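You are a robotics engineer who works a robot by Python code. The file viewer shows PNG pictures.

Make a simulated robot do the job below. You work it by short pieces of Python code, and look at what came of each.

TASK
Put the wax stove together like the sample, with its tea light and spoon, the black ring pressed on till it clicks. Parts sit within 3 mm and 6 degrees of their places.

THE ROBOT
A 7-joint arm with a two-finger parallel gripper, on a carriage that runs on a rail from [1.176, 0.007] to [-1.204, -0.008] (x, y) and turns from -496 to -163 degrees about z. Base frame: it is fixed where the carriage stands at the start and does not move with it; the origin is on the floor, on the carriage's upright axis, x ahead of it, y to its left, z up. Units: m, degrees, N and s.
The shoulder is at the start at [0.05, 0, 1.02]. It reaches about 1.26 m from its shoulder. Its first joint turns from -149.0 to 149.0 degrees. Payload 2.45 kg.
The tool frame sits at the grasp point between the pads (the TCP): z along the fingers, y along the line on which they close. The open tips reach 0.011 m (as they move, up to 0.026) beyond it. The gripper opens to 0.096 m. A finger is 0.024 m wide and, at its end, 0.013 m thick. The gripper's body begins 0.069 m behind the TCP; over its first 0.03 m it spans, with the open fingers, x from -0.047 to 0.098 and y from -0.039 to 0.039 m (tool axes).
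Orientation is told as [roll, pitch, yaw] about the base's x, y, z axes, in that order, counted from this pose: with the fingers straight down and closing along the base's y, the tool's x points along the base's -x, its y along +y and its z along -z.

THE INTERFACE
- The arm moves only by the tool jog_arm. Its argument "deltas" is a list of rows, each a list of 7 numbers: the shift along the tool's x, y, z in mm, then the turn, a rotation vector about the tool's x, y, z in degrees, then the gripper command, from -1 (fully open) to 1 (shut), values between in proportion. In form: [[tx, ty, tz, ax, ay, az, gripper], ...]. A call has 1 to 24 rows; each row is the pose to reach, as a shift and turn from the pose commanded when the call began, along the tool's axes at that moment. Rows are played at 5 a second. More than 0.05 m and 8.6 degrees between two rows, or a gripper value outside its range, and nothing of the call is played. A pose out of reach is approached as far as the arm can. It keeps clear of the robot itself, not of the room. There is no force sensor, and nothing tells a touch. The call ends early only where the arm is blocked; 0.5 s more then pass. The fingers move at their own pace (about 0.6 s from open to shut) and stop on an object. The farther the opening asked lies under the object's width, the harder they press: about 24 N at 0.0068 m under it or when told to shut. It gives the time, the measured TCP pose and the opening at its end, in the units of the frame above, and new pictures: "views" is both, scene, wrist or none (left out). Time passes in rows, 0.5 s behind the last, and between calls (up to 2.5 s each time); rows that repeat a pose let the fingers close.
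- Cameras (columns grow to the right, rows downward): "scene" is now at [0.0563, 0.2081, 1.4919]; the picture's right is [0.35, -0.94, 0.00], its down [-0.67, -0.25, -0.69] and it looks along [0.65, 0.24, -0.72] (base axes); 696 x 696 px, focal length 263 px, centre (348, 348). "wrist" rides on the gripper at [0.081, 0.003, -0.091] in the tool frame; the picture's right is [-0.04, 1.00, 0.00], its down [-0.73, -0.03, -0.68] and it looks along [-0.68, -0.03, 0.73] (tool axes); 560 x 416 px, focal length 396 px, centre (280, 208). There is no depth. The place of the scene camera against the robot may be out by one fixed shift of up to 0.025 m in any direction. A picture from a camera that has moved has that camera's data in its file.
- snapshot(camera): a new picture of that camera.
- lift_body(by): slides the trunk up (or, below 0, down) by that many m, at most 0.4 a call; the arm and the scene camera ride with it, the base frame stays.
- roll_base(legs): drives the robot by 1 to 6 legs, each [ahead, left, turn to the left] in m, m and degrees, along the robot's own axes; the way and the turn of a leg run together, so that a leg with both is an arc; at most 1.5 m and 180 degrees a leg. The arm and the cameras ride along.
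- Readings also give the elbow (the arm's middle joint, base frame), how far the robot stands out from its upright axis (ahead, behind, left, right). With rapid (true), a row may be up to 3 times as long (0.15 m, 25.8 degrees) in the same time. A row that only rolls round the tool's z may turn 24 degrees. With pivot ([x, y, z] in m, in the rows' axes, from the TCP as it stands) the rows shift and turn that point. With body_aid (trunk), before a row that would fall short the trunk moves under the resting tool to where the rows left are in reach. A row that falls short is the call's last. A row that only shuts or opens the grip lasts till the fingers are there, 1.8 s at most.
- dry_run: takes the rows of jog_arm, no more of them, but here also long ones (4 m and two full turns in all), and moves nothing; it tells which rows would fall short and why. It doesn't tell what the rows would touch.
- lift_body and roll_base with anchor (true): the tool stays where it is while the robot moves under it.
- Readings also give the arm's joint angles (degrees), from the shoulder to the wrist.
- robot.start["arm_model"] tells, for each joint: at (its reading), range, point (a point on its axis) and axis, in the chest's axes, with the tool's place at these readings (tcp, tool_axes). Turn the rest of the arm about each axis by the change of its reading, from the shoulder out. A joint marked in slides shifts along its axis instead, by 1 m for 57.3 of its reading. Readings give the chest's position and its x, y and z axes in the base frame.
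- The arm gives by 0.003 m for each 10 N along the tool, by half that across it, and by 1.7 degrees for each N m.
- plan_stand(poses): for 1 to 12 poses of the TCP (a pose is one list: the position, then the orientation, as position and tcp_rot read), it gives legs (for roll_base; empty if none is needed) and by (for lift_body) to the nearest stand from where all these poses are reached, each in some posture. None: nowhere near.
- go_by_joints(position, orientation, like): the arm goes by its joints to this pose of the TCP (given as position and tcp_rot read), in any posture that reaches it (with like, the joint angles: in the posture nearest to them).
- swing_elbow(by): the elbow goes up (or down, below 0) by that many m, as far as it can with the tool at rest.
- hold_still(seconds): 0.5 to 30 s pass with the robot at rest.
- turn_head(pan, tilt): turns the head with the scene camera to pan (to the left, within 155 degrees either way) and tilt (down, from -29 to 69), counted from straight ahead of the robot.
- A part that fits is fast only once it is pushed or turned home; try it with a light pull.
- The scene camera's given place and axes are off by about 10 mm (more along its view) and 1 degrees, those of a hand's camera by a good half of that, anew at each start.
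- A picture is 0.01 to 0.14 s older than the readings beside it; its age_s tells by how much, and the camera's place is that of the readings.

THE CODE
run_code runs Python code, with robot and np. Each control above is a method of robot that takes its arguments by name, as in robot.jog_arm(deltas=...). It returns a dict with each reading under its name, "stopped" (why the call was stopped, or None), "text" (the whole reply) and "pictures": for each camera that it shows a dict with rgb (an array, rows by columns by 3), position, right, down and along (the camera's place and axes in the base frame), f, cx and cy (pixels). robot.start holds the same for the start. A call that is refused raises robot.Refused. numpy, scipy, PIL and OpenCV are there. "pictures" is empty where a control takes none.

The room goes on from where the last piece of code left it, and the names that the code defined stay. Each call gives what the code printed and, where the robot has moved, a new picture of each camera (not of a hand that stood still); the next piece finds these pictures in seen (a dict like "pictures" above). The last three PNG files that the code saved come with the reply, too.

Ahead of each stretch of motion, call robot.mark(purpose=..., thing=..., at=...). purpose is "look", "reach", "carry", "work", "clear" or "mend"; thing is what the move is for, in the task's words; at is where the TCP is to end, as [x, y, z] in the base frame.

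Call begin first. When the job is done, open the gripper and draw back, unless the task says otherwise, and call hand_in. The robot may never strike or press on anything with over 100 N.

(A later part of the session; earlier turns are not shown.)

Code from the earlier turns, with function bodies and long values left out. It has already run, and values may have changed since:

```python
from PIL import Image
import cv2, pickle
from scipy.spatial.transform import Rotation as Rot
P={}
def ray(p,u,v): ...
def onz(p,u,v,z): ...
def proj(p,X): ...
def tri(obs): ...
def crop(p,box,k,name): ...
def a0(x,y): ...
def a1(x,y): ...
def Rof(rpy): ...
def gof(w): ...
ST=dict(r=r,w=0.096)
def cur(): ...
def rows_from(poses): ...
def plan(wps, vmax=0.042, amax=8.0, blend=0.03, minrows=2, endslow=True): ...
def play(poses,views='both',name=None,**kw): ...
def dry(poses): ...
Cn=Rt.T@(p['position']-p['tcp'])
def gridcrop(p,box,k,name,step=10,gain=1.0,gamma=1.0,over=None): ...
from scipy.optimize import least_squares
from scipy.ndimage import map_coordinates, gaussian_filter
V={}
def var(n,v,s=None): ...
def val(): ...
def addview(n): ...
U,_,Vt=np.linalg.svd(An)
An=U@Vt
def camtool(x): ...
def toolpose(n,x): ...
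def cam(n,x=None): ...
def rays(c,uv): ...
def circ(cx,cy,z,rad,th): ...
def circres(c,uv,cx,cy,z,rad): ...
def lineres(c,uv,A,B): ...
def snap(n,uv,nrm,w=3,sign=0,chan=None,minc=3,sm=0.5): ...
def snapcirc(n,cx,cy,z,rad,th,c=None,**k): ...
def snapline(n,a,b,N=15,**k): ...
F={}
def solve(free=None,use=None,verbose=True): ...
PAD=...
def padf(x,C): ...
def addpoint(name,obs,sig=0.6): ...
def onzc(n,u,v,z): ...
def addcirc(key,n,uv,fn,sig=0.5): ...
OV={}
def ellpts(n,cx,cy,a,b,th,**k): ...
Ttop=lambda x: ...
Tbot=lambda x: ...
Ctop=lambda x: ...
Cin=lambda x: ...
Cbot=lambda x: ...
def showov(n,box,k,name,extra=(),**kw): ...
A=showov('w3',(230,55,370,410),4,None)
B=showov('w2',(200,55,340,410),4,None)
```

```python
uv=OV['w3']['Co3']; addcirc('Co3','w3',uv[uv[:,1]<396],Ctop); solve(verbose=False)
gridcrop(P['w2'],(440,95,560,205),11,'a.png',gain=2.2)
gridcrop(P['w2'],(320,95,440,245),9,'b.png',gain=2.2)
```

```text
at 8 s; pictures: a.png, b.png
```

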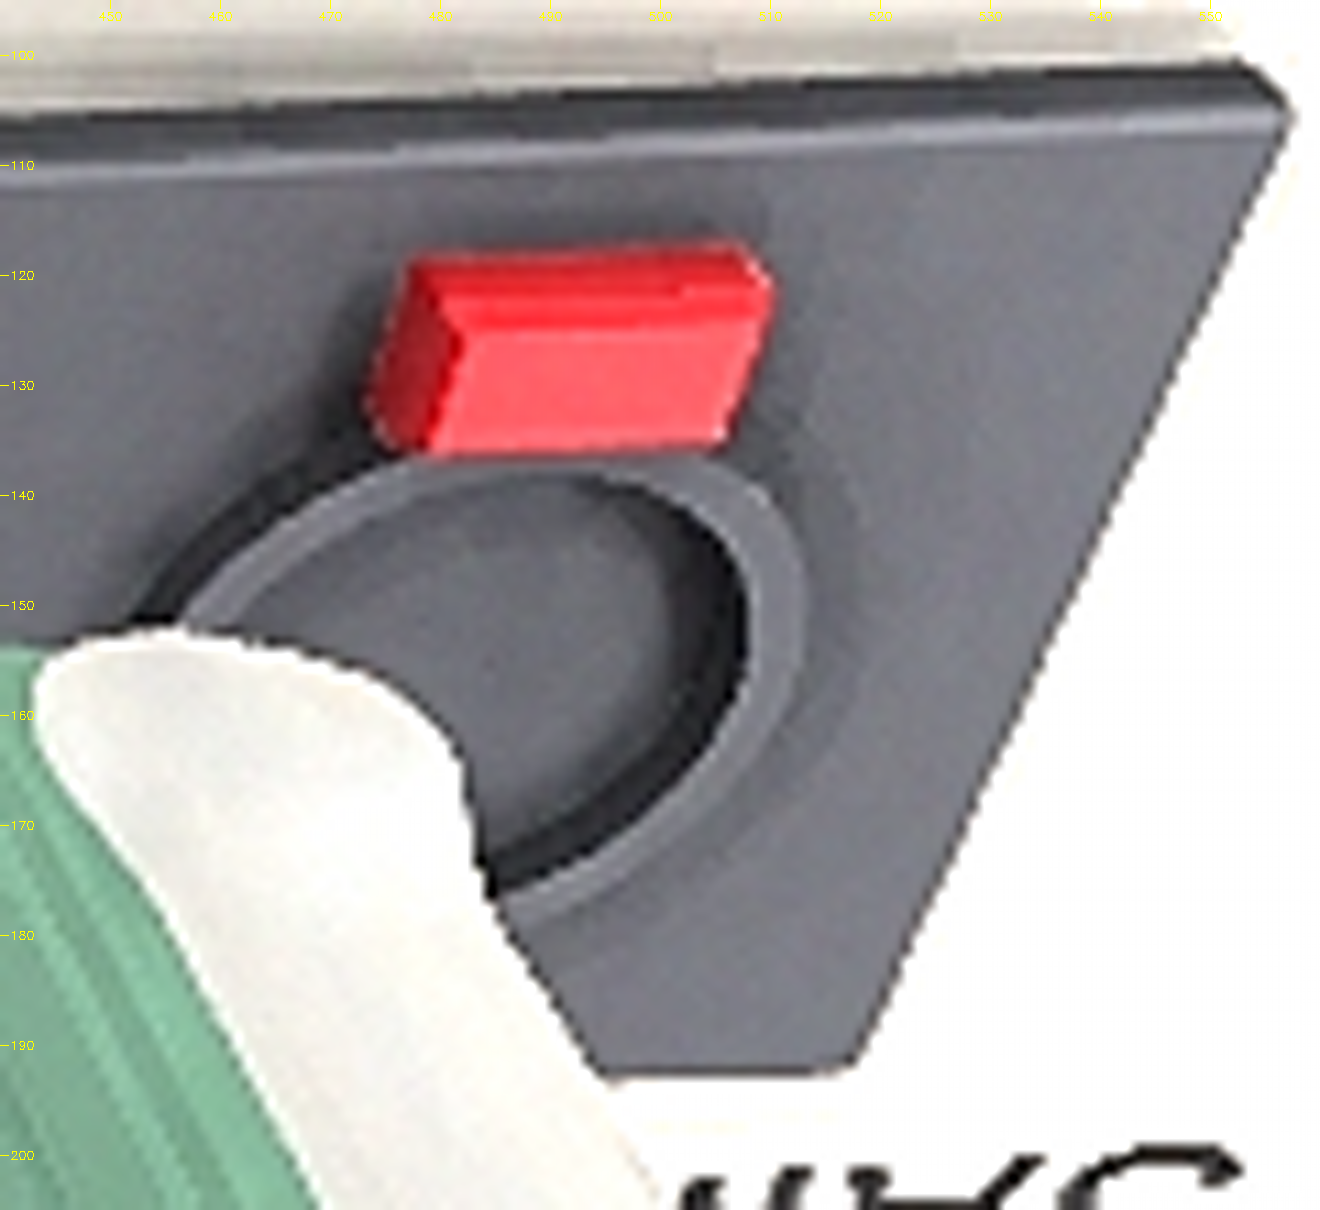

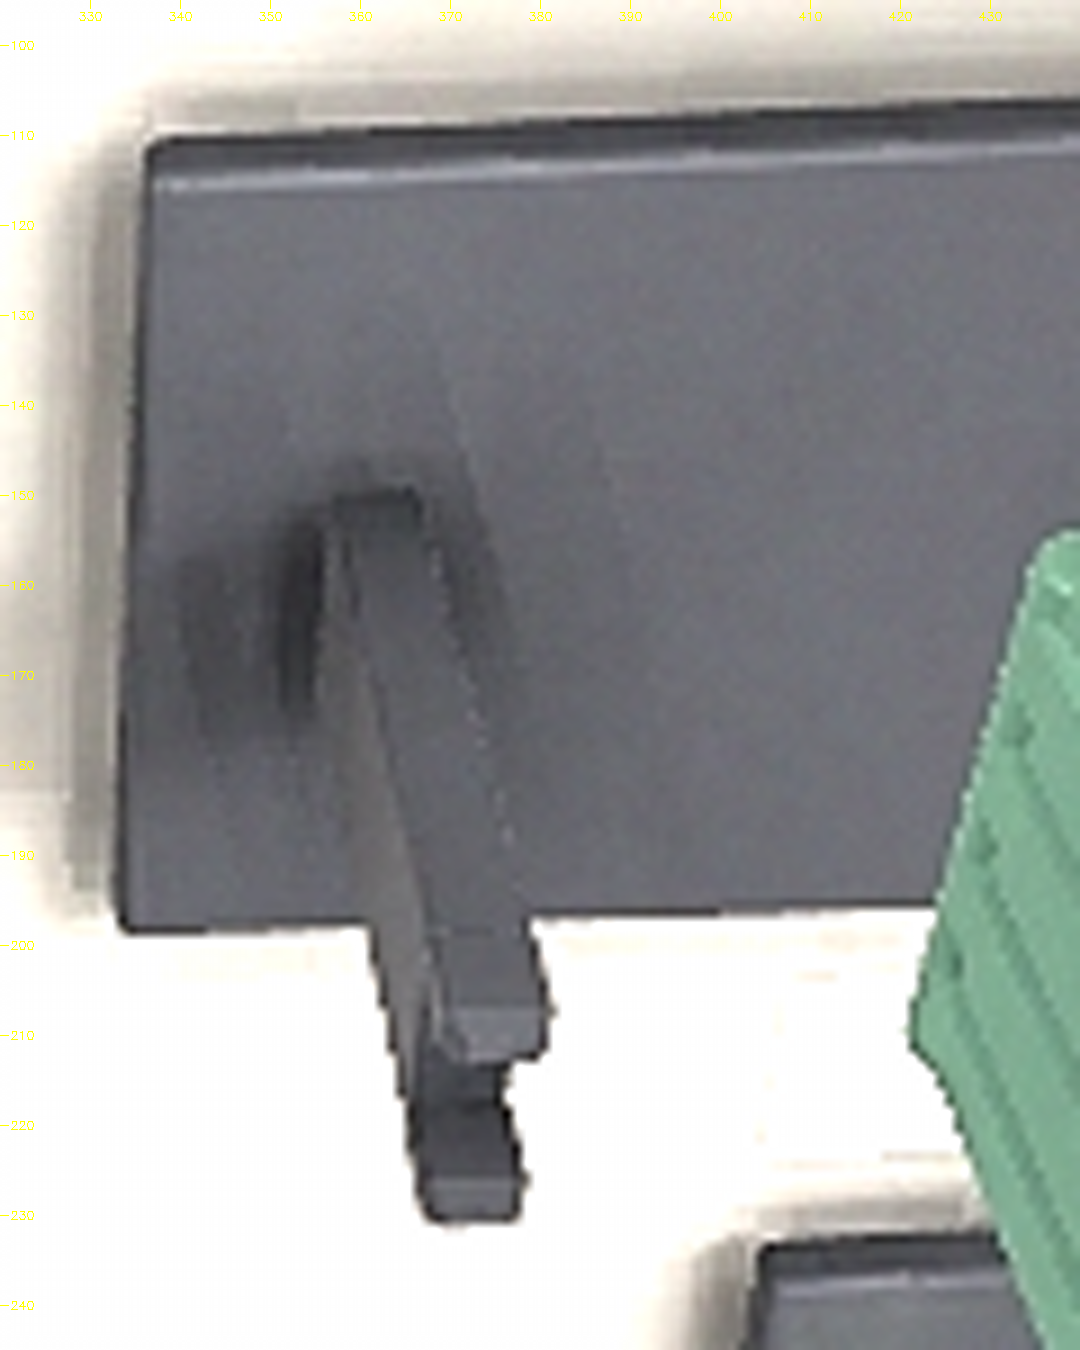

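```python
x=val();m=x['mat']
def height(n,b,t,z0):
    B=onzc(n,*b,z0); zs=np.arange(0,0.12,0.0001); e=[np.linalg.norm(proj(cam(n),B+[0,0,z])[0]-t) for z in zs]; return B,zs[np.argmin(e)],min(e)
print('plate',height('w2',(553,100.3),(557.8,105.3),m),height('w2',(336,110.5),(337,115.3),m))
zp=m+0.008
print('key',height('w2',(477,118.5),(482.3,124.8),zp))
print('fork',height('w2',(357.5,150),(369,207),zp))
cs=np.array([onzc('w2',u,v,zp) for u,v in [(337,115.3),(557.8,105.3),(517.5,192.3),(333.3,198.7)]]);print(cs,np.linalg.norm(np.diff(cs,axis=0),axis=1),np.degrees(np.arctan2(*(cs[0]-cs[1])[1::-1])),np.degrees(np.arctan2(*(cs[3]-cs[2])[1::-1])))
def fitc(n,uv,z,c0,r0=None):
    uv=np.array(uv,float)
    s=least_squares(lambda q:circres(cam(n),uv,q[0],q[1],z,r0 or q[2]),list(c0)[:2]+([] if r0 else [0.02]),x_scale=0.001); return s.x,np.abs(s.fun).max()
print('in',fitc('w2',[(461,152),(470,143.3),(480,139.2),(490,138),(500,140.3),(506,145.5),(508,153),(506.5,161),(500,168.7),(490,174.8),(486,176.3)],zp+0.005,(0.78,0.545)))
print('out',fitc('w2',[(456.3,151.5),(463,144.3),(472,138.8),(507,137.5),(512,143.5),(513.2,150),(511.5,159),(505,167.7),(495,175),(487,178.5)],zp+0.005,(0.78,0.545)))
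print('floor',fitc('w2',[(495,139.5),(501,144),(504,151),(502.3,159),(496,166),(488,171)],zp,(0.78,0.545)))
print('keytop',np.array([onzc('w2',u,v,zp+0.010) for u,v in [(482.3,124.8),(510.3,123.7),(505.8,135.2),(478.7,136.3)]]))
print('forktop',np.array([onzc('w2',u,v,zp+0.068) for u,v in [(369,207),(381.2,206.7),(380.3,212.5),(370,213),(366.3,226),(378.3,225.7),(377.5,230.7),(367,231)]]))
for a,b in [((482,752),(326,823)),((637,835),(482,911)),((840,547),(710,598)),((620,706),(469,771)),((670,727),(521,794))]:
    print(onz(P['s3'],165+b[0]/6,310+b[1]/6,0.835)-onz(P['s2'],165+a[0]/6,310+a[1]/6,0.835))
print('new FL corner',onzc('w3',1522/3,660/3,zp))
```

```text
plate (array([0.7304, 0.5011, 0.8118]), np.float64(0.0074), np.float64(0.2204414529725748)) (array([0.8916, 0.4871, 0.8118]), np.float64(0.0073), np.float64(0.11134530169266948))
key (array([0.7872, 0.504 , 0.8198]), np.float64(0.009600000000000001), np.float64(0.8158009662188261))
fork (array([0.8767, 0.5204, 0.8198]), np.float64(0.06720000000000001), np.float64(1.6379643152337784))
[[0.8915 0.4866 0.8198]
 [0.7309 0.5008 0.8198]
 [0.7383 0.5848 0.8198]
 [0.8988 0.5704 0.8198]] [0.1613 0.0843 0.1611] -5.052887012269758 -5.119894413976163
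in (array([0.7791, 0.5397, 0.0202]), np.float64(0.7067131110125847))
out (array([0.7788, 0.539 , 0.0235]), np.float64(0.34512382248974816))
floor (array([0.7776, 0.5416, 0.0179]), np.float64(0.4345735278942993))
keytop [[0.787  0.5034 0.8298]
 [0.7669 0.5053 0.8298]
 [0.7679 0.5151 0.8298]
 [0.7877 0.5133 0.8298]]
forktop [[0.8779 0.5199 0.8878]
 [0.8697 0.5207 0.8878]
 [0.8701 0.5261 0.8878]
 [0.8771 0.5257 0.8878]
 [0.8796 0.5382 0.8878]
 [0.8712 0.5391 0.8878]
 [0.8717 0.5442 0.8878]
 [0.8791 0.5435 0.8878]]
[-0.0498  0.043   0.    ]
[-0.0493  0.0424  0.    ]
[-0.0465  0.0448  0.    ]
[-0.0491  0.045   0.    ]
[-0.0491  0.044   0.    ]
new FL corner [0.8486 0.6156 0.8198]
at 8 s; pictures: none, as the robot has not moved
```

```python
def off(): return np.array(ST['r']['position'])-ST['cmd'][0]
o=off(); print(o)
dry(plan([([0.966,0.525,0.92],[0,0,85],0.066),([0.729,0.585,0.92],[0,0,85],0.066),([0.729,0.585,0.85],[0,0,85],0.066)]))
G=np.array([x['Tx'],x['Ty'],0.8445])
robot.mark(purpose='reach',thing='tea light',at=G.round(4).tolist())
ps=plan([(G-o,[0,0,84],0.052)],vmax=0.02)
ps+= [(ps[-1][0],ps[-1][1],0.033)]*3
r=play(ps,name='4')
gridcrop(P['w4'],(160,80,400,300),5,'a.png')
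```

```text
[ 0.0019 -0.0012 -0.0002]
every row is in reach
t 10.7 pos [0.9676, 0.5284, 0.845] rot [0.1, 0.2, 83.9] open 0.038 J [-51.6, 93.5, 6.2, 6.2, -0.1, -93.7, -32.5] cmd [0.9669 0.5296 0.8447] chest z 1.0198
at 11 s; pictures: scene, wrist, a.png
```

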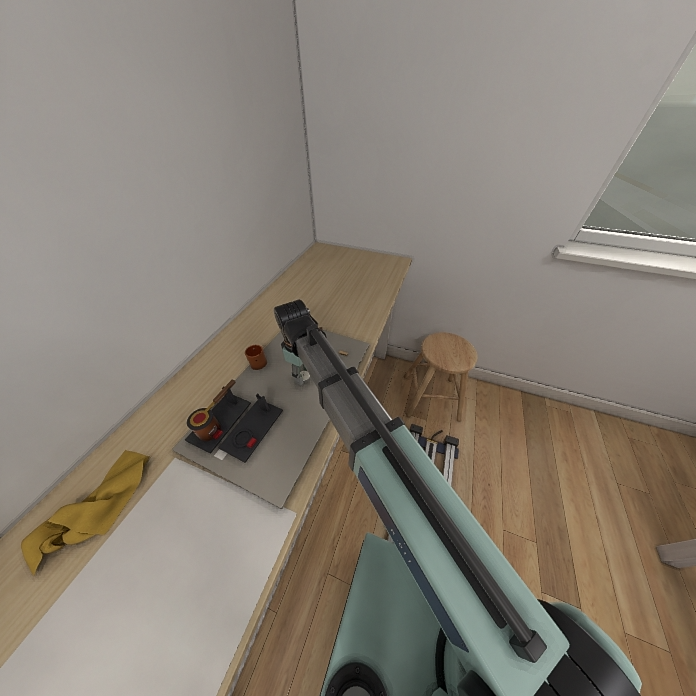

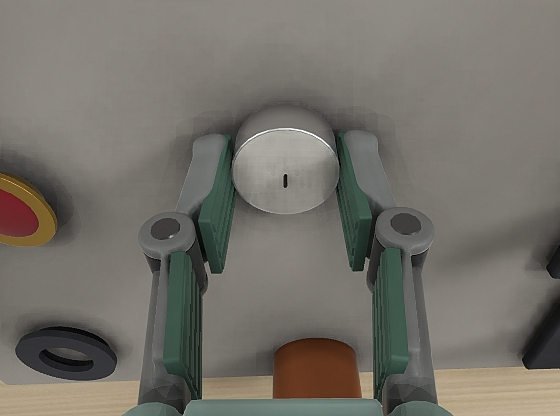

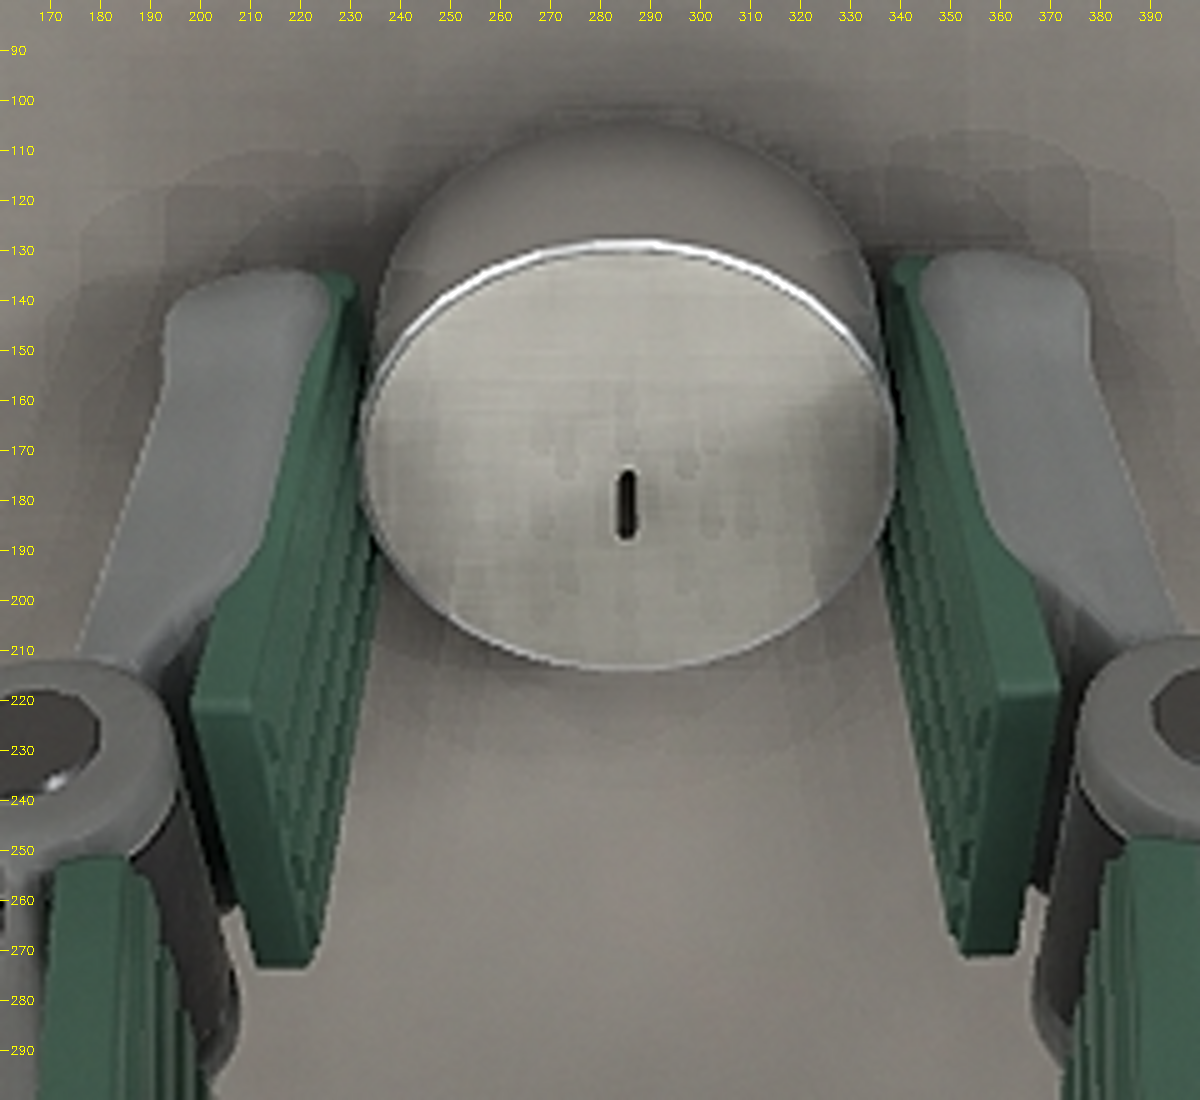

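```python
robot.mark(purpose='carry',thing='tea light',at=[0.729,0.585,0.852])
c=ST['cmd'][0]
r=play(plan([([c[0],c[1],0.945],[0,0,84],0.033),([0.765,0.578,0.945],[0,0,85],0.033),([0.728,0.586,0.905],[0,0,85],0.033)],vmax=0.036,blend=0.045),name='5')
gridcrop(P['w5'],(0,0,560,416),3,'a.png',step=20,gain=1.4)
```

```text
t 13.6 pos [0.7269, 0.5848, 0.9054] rot [-0.1, -0.3, 84.8] open 0.038 J [-73.0, 99.5, 4.5, 4.5, 0.0, -99.2, -12.0] cmd [0.728 0.586 0.905] chest z 1.0198
at 14 s; pictures: scene, wrist, a.png
```

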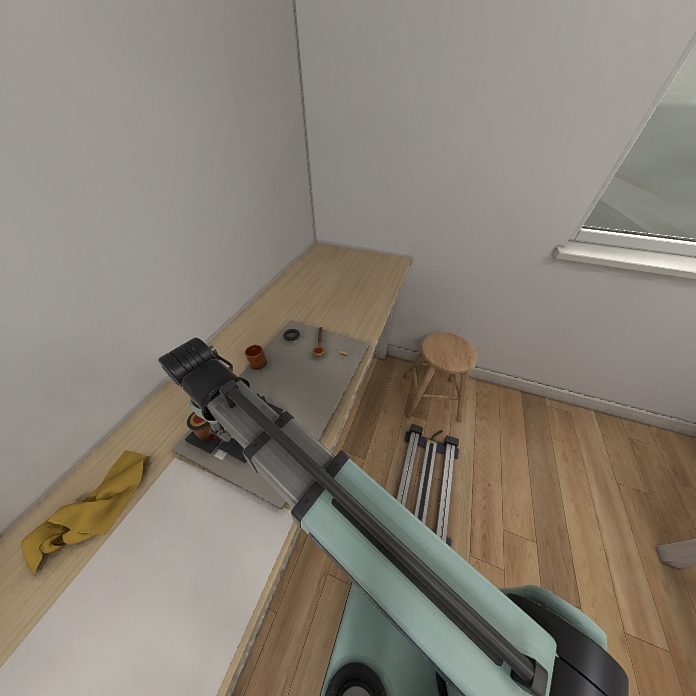

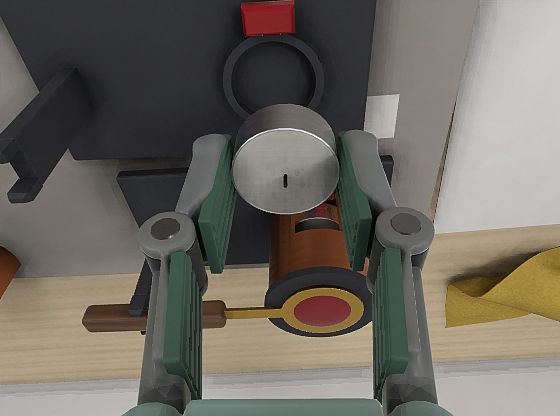

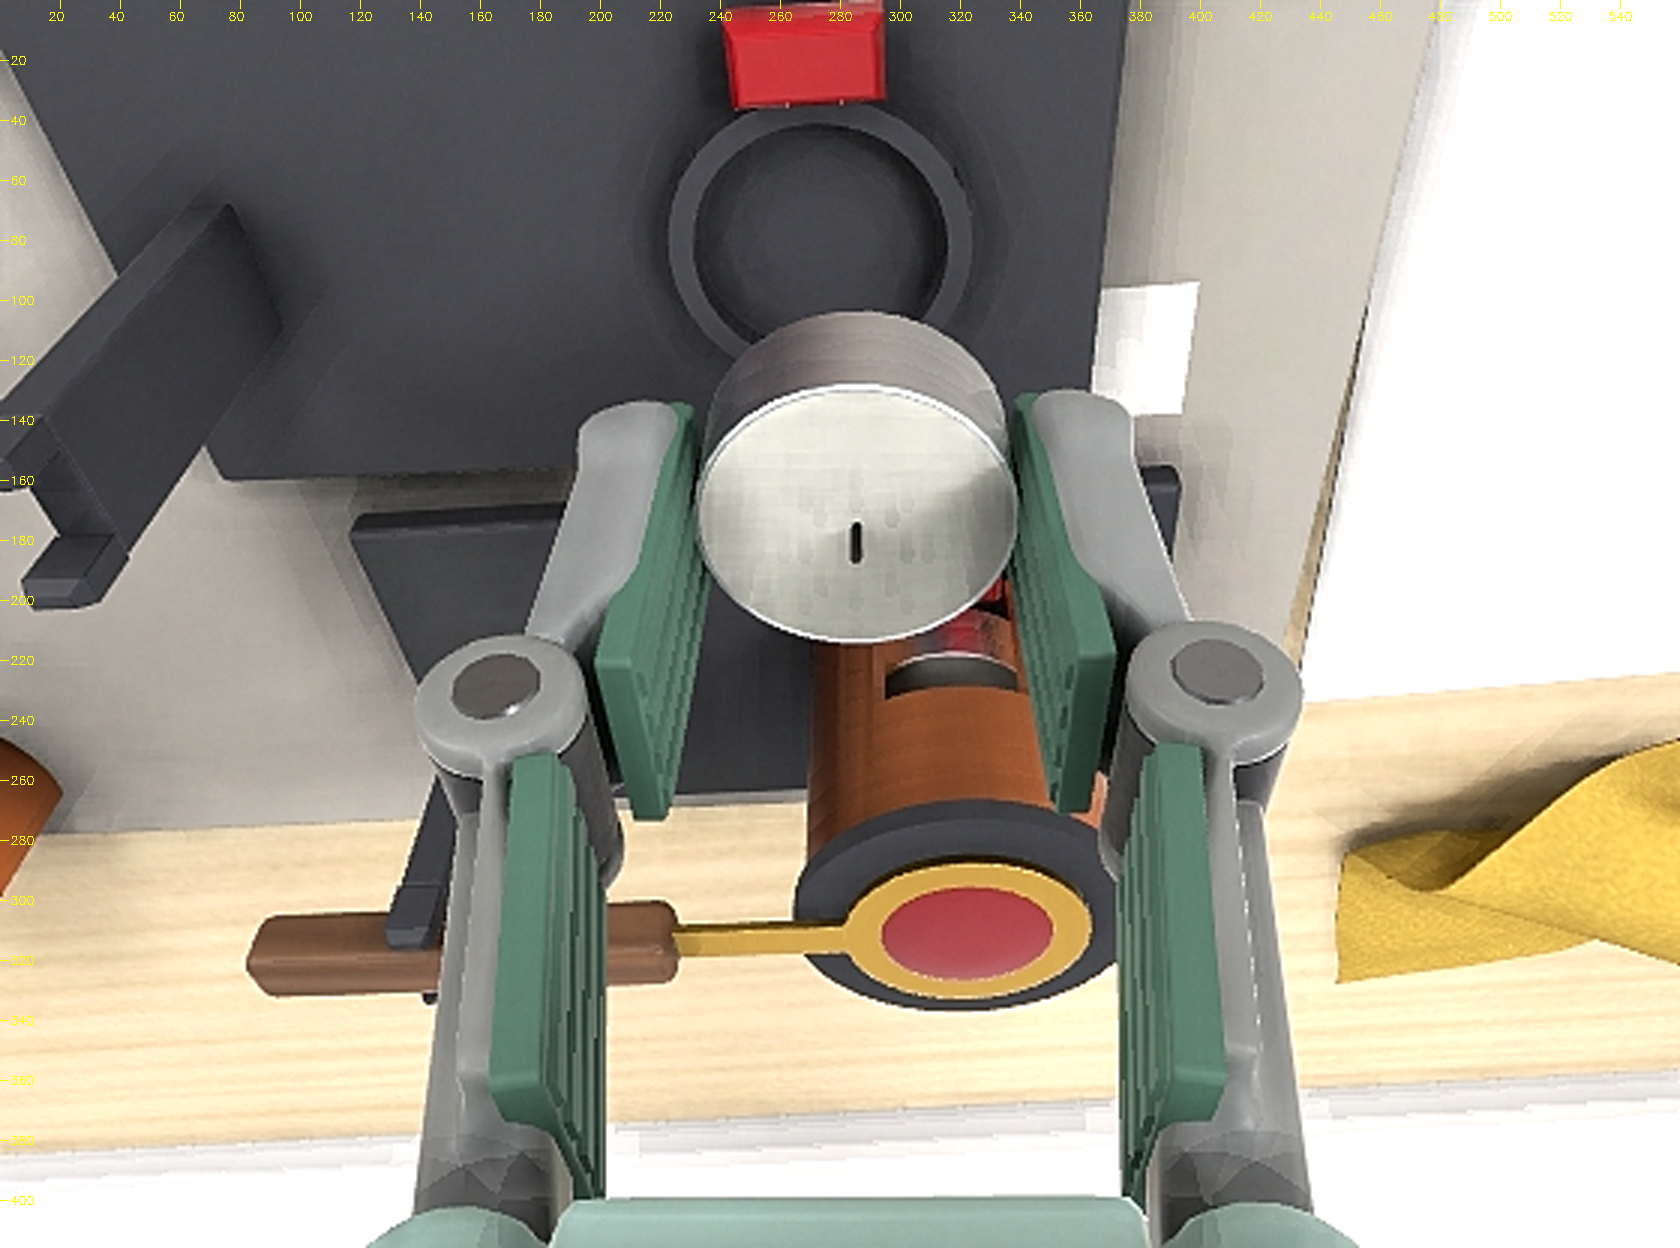

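```python
addview('w4');addview('w5')
var('hTx',0);var('hTy',0);var('hTz',0.0175)
V['Tr'][1:]=[0.0191,0.0001]
e=ellpts('w5',285.7,170.8,53.3,43.2,np.r_[20:161:8,200:341:8],sign=-1,w=2)
addcirc('hT','tool',e,lambda x:(x['hTx'],x['hTy'],x['hTz'],x['Tr']))
e=ellpts('w5',286,146,50,42.5,np.r_[215:326:8],sign=-1,w=3)
addcirc('hTb','tool',e,lambda x:(x['hTx'],x['hTy'],x['hTz']+x['Tz']-x['mat'],x['Tr']))
def link(x,C):
    t,Rm=toolpose('w4',x); d=Rm.T@(np.array([x['Tx'],x['Ty'],x['Tz']])-t)-[x['hTx'],x['hTy'],x['hTz']]
    return np.r_[d/[0.0003,0.002,0.0003],x['hTy']/0.0002]
F['link']=link
addcirc('Cb4','w4',snapcirc('w4',*Cbot(val()),np.r_[215:330:10],sign=-1,chan=[1,0,-1],w=5),Cbot)
var('Sx',0.73);var('Sy',0.585);var('Sri',0.020);var('Sro',0.0235);var('pl',0.0077,0.0005);var('rh',0.005,0.001)
Sin=lambda x:(x['Sx'],x['Sy'],x['mat']+x['pl']+x['rh'],x['Sri']); Sout=lambda x:(x['Sx'],x['Sy'],x['mat']+x['pl']+x['rh'],x['Sro'])
addcirc('Si5','w5',ellpts('w5',273.6,81,42.5,39.7,np.r_[130:400:8],sign=1,w=2.5,minc=1.5),Sin)
addcirc('So5','w5',ellpts('w5',273.4,80,50.5,47,np.r_[130:230:8,310:385:8],sign=-1,w=2.5,minc=1.5),Sout)
var('S0x',0.7785);var('S0y',0.54)
addcirc('Si2','w2',[(470,143.3),(480,139.2),(490,138),(500,140.3),(506,145.5),(508,153),(506.5,161),(500,168.7),(490,174.8),(486,176.3)],lambda x:(x['S0x'],x['S0y'])+Sin(x)[2:],0.7)
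addcirc('So2','w2',[(456.3,151.5),(463,144.3),(472,138.8),(507,137.5),(512,143.5),(513.2,150),(511.5,159),(505,167.7),(495,175),(487,178.5)],lambda x:(x['S0x'],x['S0y'])+Sout(x)[2:],0.7)
solve()
showov('w5',(205,0,355,220),6,'a.png',gain=1.8,extra=[(OV['tool']['hT'],(255,0,0)),(OV['tool']['hTb'],(255,0,0))])
gridcrop(P['w4'],(0,300,140,400),9,'b.png',gain=2)
gridcrop(P['w5'],(250,180,390,345),8,'c.png',gain=1.5)
```

```text
{'pad': 0.84, 'wick': 0.02, 'holeL': 0.09, 'holeR': 0.06, 'T3': 0.26, 'T2': 0.35, 'Tb3': 0.91, 'Tb2': 0.92, 'Ci3': 0.12, 'Ci2': 0.37, 'Co3': 0.22, 'Co2': 0.36, 'Cb3': 0.2, 'Cb2': 0.38, 'hT': 0.31, 'hTb': 0.28, 'link': 0.9, 'Cb4': 0.24, 'Si5': 0.11, 'So5': 0.28, 'Si2': 0.65, 'So2': 0.53}
ct0=0.0086±0.0007, cr0=0.3960±0.0966, ct1=-0.0006±0.0003, cr1=-0.1498±0.1675, ct2=-0.0053±0.0010, cr2=-0.1968±0.1234, f=396.1878±0.2987, hw=0.0122±0.0001, zt96=0.0110±0.0004, zt66=0.0212±0.0005, padL=0.0434±0.0004, lip=0.0016±0.0004, rooty=0.0033±0.0004, wick0=0.9683±0.0006, wick1=0.5272±0.0022, wick2=0.8356±0.0032, holeL0=0.9902±0.0011, holeL1=0.6781±0.0058, holeL2=0.8572±0.0034, holeR0=0.9510±0.0007, holeR1=0.6777±0.0044, holeR2=0.8585±0.0026, Tx=0.9682±0.0004, Ty=0.5264±0.0009, Tz=0.8298±0.0012, Tr=0.0191±0.0001, mat=0.8138±0.0012, Cx=0.9710±0.0006, Cy=0.6978±0.0016, Cz=0.8737±0.0011, Cr=0.0278±0.0002, Cri=0.0240±0.0002, hTx=0.0028±0.0008, hTy=0.0001±0.0001, hTz=0.0144±0.0011, Sx=0.7318±0.0005, Sy=0.5786±0.0011, Sri=0.0198±0.0002, Sro=0.0236±0.0002, pl=0.0077±0.0005, rh=0.0051±0.0010, S0x=0.7800±0.0010, S0y=0.5377±0.0014
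at 14 s; pictures: a.png, b.png, c.png
```

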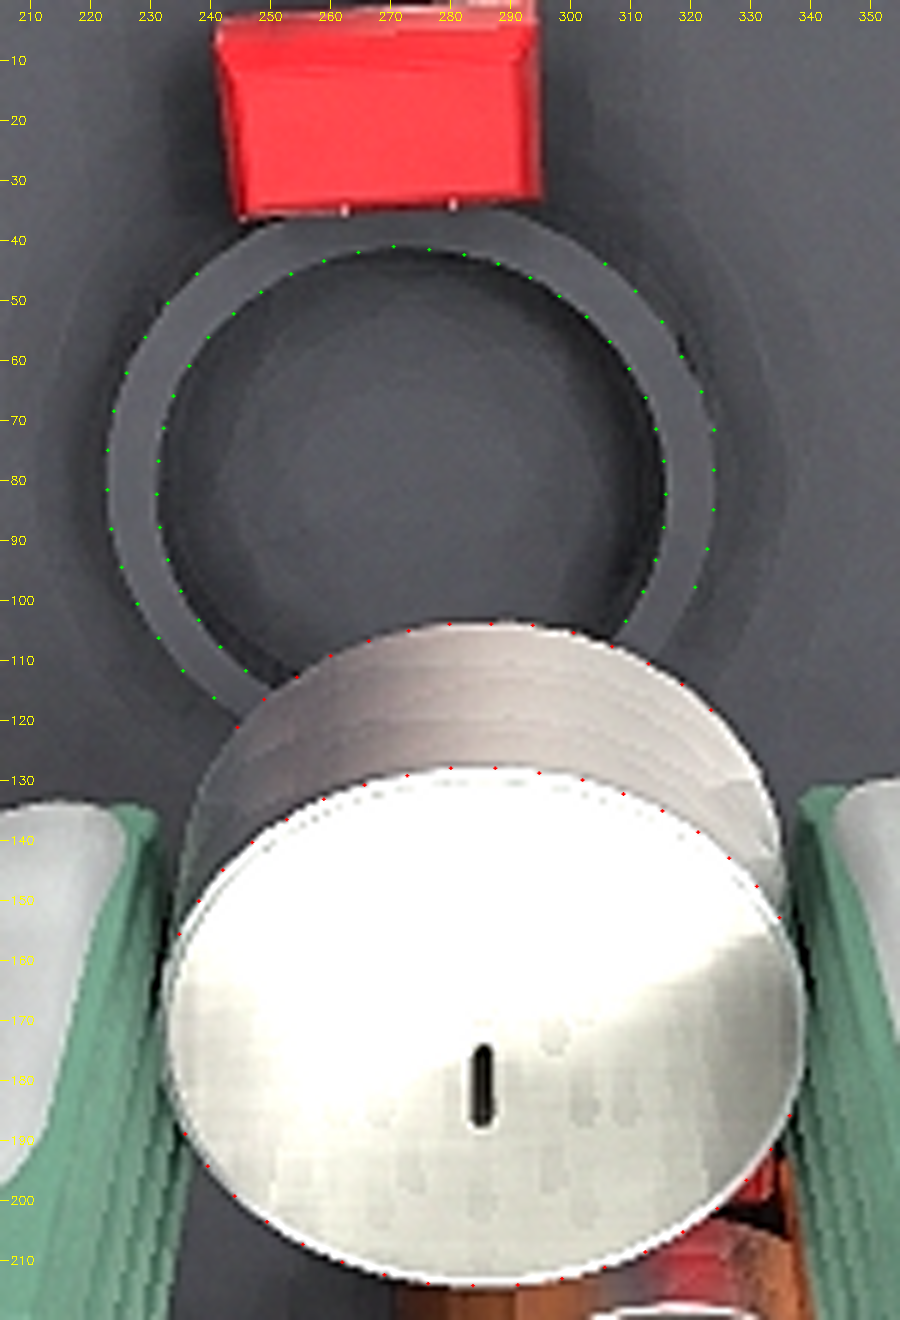

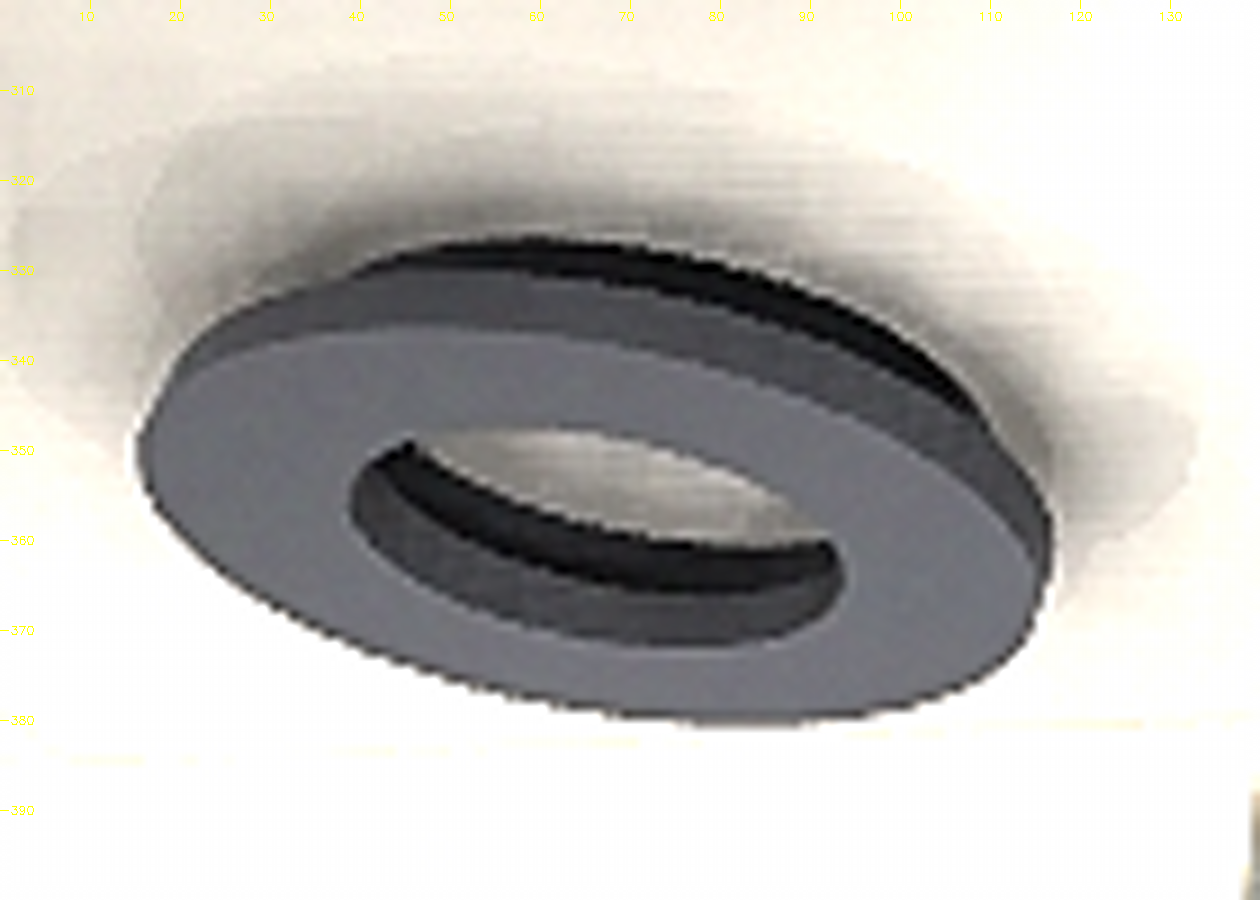

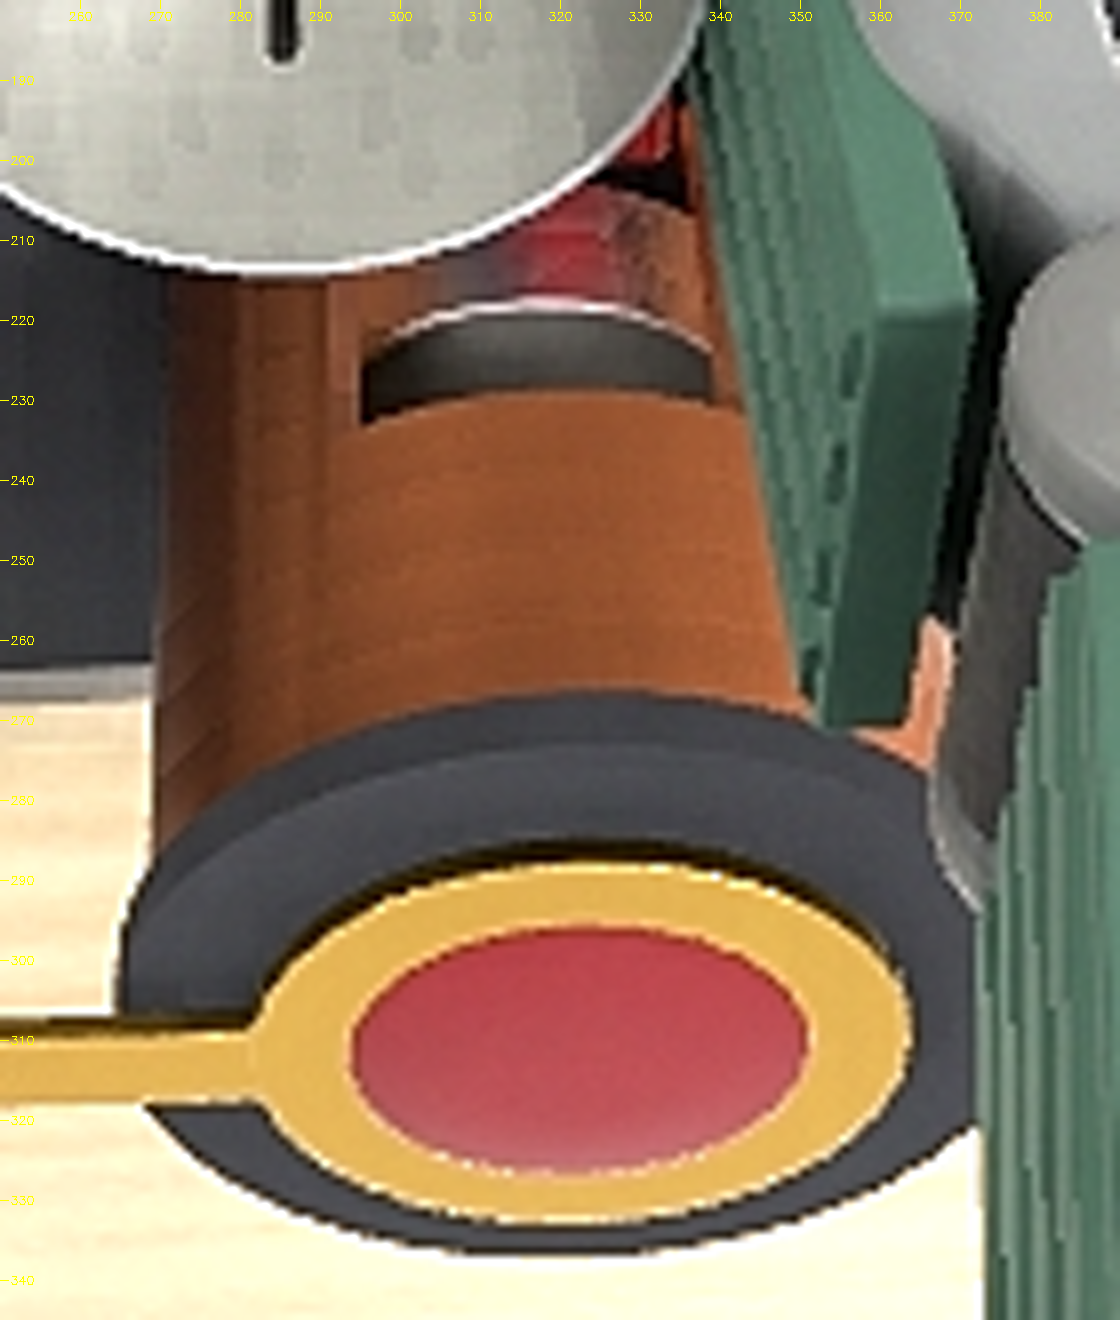

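```python
x=val()
def tcp_for(target,h,rpy): return np.array(target)-Rof(rpy)@np.array(h)
hb=[x['hTx'],x['hTy'],x['hTz']+x['Tz']-x['mat']]
T=tcp_for([x['Sx'],x['Sy'],x['mat']+x['pl']+x['rh']+0.003],hb,[-0.1,-0.3,84.8]); print(T,off())
r=play(plan([(T-[0,-0.0008,0.0002],[0,0,85],0.033)],vmax=0.02),name='6')
gridcrop(P['w6'],(205,30,365,220),7,'a.png',gain=1.6)
```

```text
[0.732  0.5813 0.86  ] [-0.0011 -0.0012  0.0004]
t 14.9 pos [0.7334, 0.582, 0.8585] rot [0.0, -0.3, 84.8] open 0.038 J [-72.3, 95.2, 4.3, 4.3, 0.0, -94.9, -12.7] cmd [0.732  0.5821 0.8598] chest z 1.0198
at 15 s; pictures: scene, wrist, a.png
```

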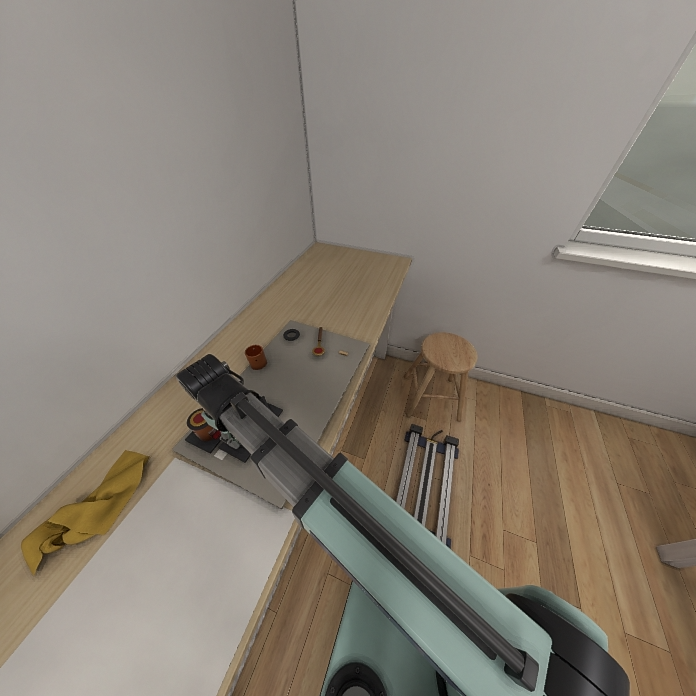

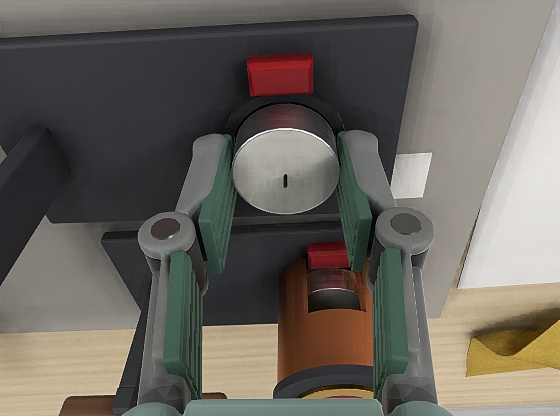

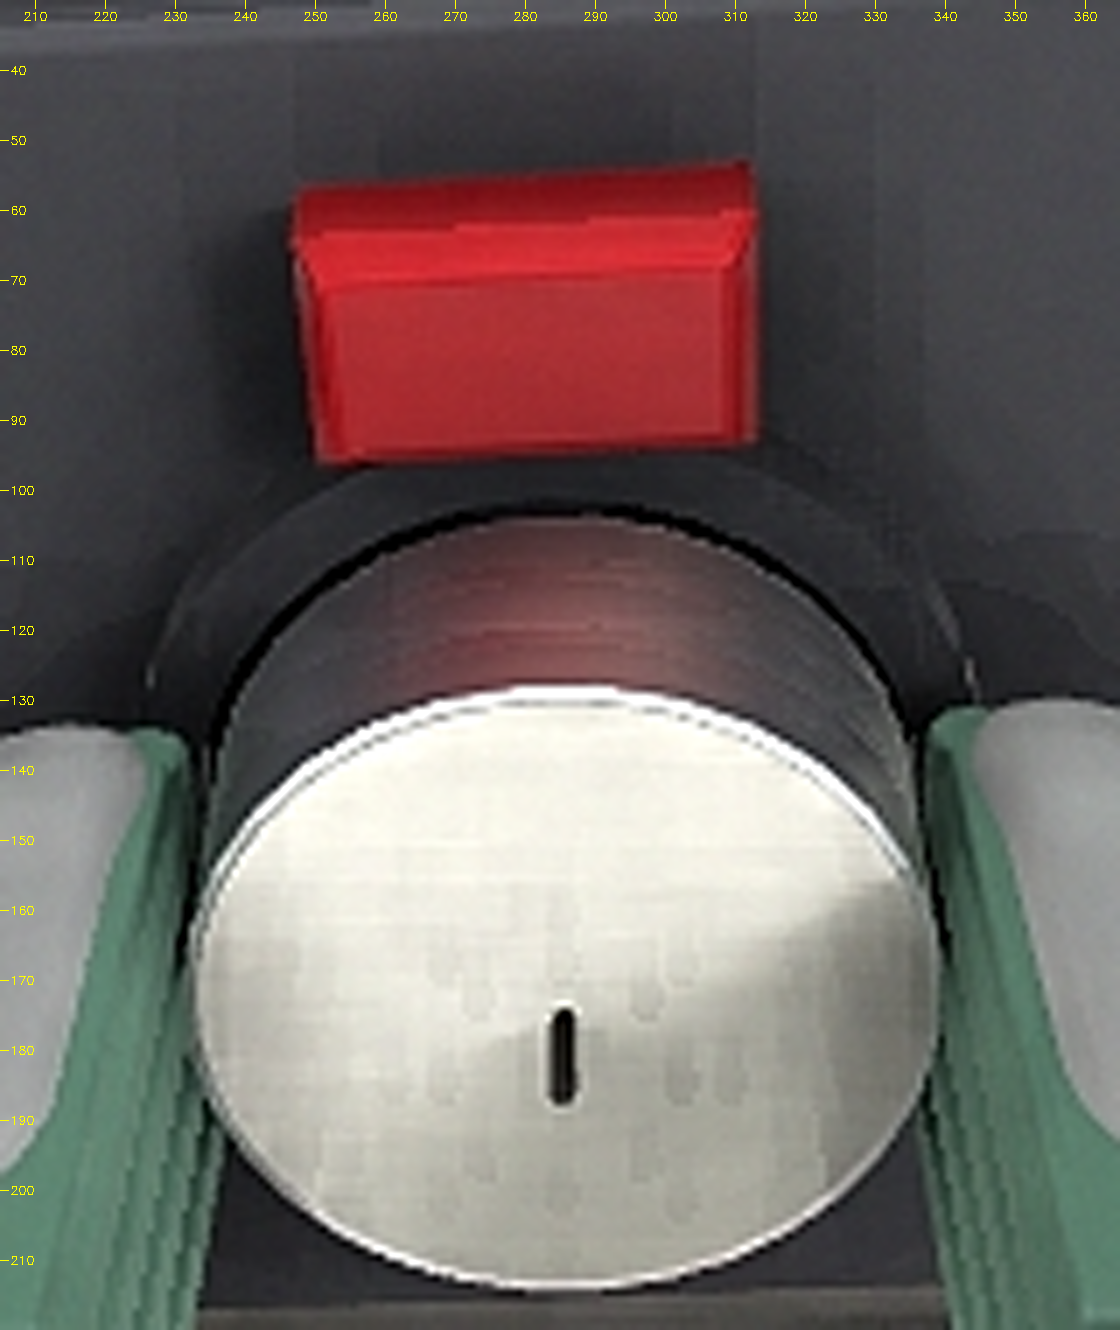

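```python
addview('w6')
for n in ['w2','w3','w4','w5','w6']:
    for i in range(3): V[f'{n}t{i}'][2]=0.0006
addcirc('Si6','w6',ellpts('w6',285.3,146,52.5,44,np.r_[200:341:7],sign=1,w=2.0,minc=1.0),Sin)
addcirc('So6','w6',[(226,128),(228.5,120),(233,112),(240,104.3),(343.7,126.5),(341,119),(336,110),(329,102.5)],Sout,0.8)
# base plate: heading Byaw, edges relative to the seat centre
var('Byaw',-4);var('Bn',0.042);var('Bf',0.042);var('Be',0.044);var('Bl',0.116)
def Bpt(x,a,b,z):
    t=np.radians(x['Byaw']); return np.array([x['Sx']+a*np.cos(t)-b*np.sin(t),x['Sy']+a*np.sin(t)+b*np.cos(t),x['mat']+z])
def addline(key,n,uv,fn,sig=0.4):
    k=max(1,np.sqrt(len(uv)/5)); F[key]=lambda x,C:lineres(C(n),uv,*fn(x))/sig/k; OV.setdefault(n,{})[key]=uv
Lnear=lambda x:(Bpt(x,-.04,-x['Bn'],0),Bpt(x,.1,-x['Bn'],0))
Lfar=lambda x:(Bpt(x,-.04,x['Bf'],x['pl']),Bpt(x,.1,x['Bf'],x['pl']))
Lend=lambda x:(Bpt(x,-x['Be'],-.04,x['pl']),Bpt(x,-x['Be'],.04,x['pl']))
addline('Ln6','w6',snapline('w6',(10,37),(405,15),N=25),Lnear)
addline('Lf6','w6',np.r_[snapline('w6',(56,222.5),(135,219.5),N=8),snapline('w6',(250,215.5),(325,213),N=6,w=2)],Lfar)
addline('Le6','w6',snapline('w6',(417.5,30),(391,195),N=15),Lend)
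addline('Lf5','w5',snapline('w5',(80,160),(180,158),N=10,w=2.5),Lfar)
addline('Le5','w5',snapline('w5',(376,5),(364.5,125),N=15),Lend)
addpoint('key1',[('w5',244.5,36.2),('w6',250.5,96.3)]);addpoint('key2',[('w5',295.3,33.2),('w6',313,92.8)])
solve()
x=val(); t,Rm=toolpose('w6',x); hb=np.array([x['hTx'],x['hTy'],x['hTz']+x['Tz']-x['mat']])
print('bottom of tea light minus seat floor centre',t+Rm@hb-Bpt(x,0,0,x['pl']),'corr',t-P['w6']['tcp'],toolpose('w5',x)[0]-P['w5']['tcp'])
showov('w6',(0,0,560,416),3,'a.png',gain=1.6)
```

```text
code11:68: RuntimeWarning: invalid value encountered in sqrt
  sd=np.sqrt(np.diag(np.linalg.pinv(s.jac.T@s.jac)))*sc
{'pad': 0.82, 'wick': 0.02, 'holeL': 0.07, 'holeR': 0.07, 'T3': 0.24, 'T2': 0.33, 'Tb3': 0.78, 'Tb2': 0.9, 'Ci3': 0.12, 'Ci2': 0.37, 'Co3': 0.21, 'Co2': 0.36, 'Cb3': 0.2, 'Cb2': 0.41, 'hT': 0.27, 'hTb': 0.25, 'link': 0.83, 'Cb4': 0.21, 'Si5': 0.22, 'So5': 0.42, 'Si2': 0.75, 'So2': 0.52, 'Si6': 0.42, 'So6': 1.83, 'Ln6': 0.18, 'Lf6': 0.75, 'Le6': 1.19, 'Lf5': 0.9, 'Le5': 0.27, 'key1': 0.03, 'key2': 0.16}
ct0=0.0087±0.0007, cr0=0.3806±0.0935, ct1=-0.0007±0.0003, cr1=-0.2373±0.1674, ct2=-0.0051±0.0010, cr2=-0.2220±0.1267, f=396.2051±0.2985, hw=0.0122±0.0001, zt96=0.0110±0.0004, zt66=0.0212±0.0005, padL=0.0433±0.0004, lip=0.0016±0.0004, rooty=0.0033±0.0004, wick0=0.9682±0.0006, wick1=0.5272±0.0022, wick2=0.8358±0.0032, holeL0=0.9901±0.0012, holeL1=0.6783±0.0058, holeL2=0.8574±0.0034, holeR0=0.9509±0.0007, holeR1=0.6777±0.0045, holeR2=0.8588±0.0027, Tx=0.9681±0.0005, Ty=0.5265±0.0010, Tz=0.8298±0.0012, Tr=0.0191±0.0001, mat=0.8140±0.0013, Cx=0.9709±0.0007, Cy=0.6982±0.0017, Cz=0.8739±0.0012, Cr=0.0278±0.0002, Cri=0.0240±0.0002, hTx=0.0029±0.0008, hTy=0.0001±0.0001, hTz=0.0143±0.0011, Sx=0.7324±0.0006, Sy=0.5786±0.0012, Sri=0.0196±0.0002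, Sro=0.0236±0.0002, pl=0.0077±0.0005, rh=0.0062±0.0010, S0x=0.7805±0.0010, S0y=0.5368±0.0015, Byaw=-3.9736±0.1476, Bn=0.0415±0.0008, Bf=0.0422±0.0007, Be=0.0449±0.0003, Bl=0.0841±nan, key10=0.7413±0.0007, key11=0.5544±0.0014, key12=0.8306±0.0027, key20=0.7201±0.0006, key21=0.5561±0.0014, key22=0.8299±0.0026
bottom of tea light minus seat floor centre [-0.0001  0.0003  0.0069] corr [-0.0008 -0.0004  0.0002] [ 0.0008  0.0004 -0.0002]
at 15 s; pictures: a.png
```

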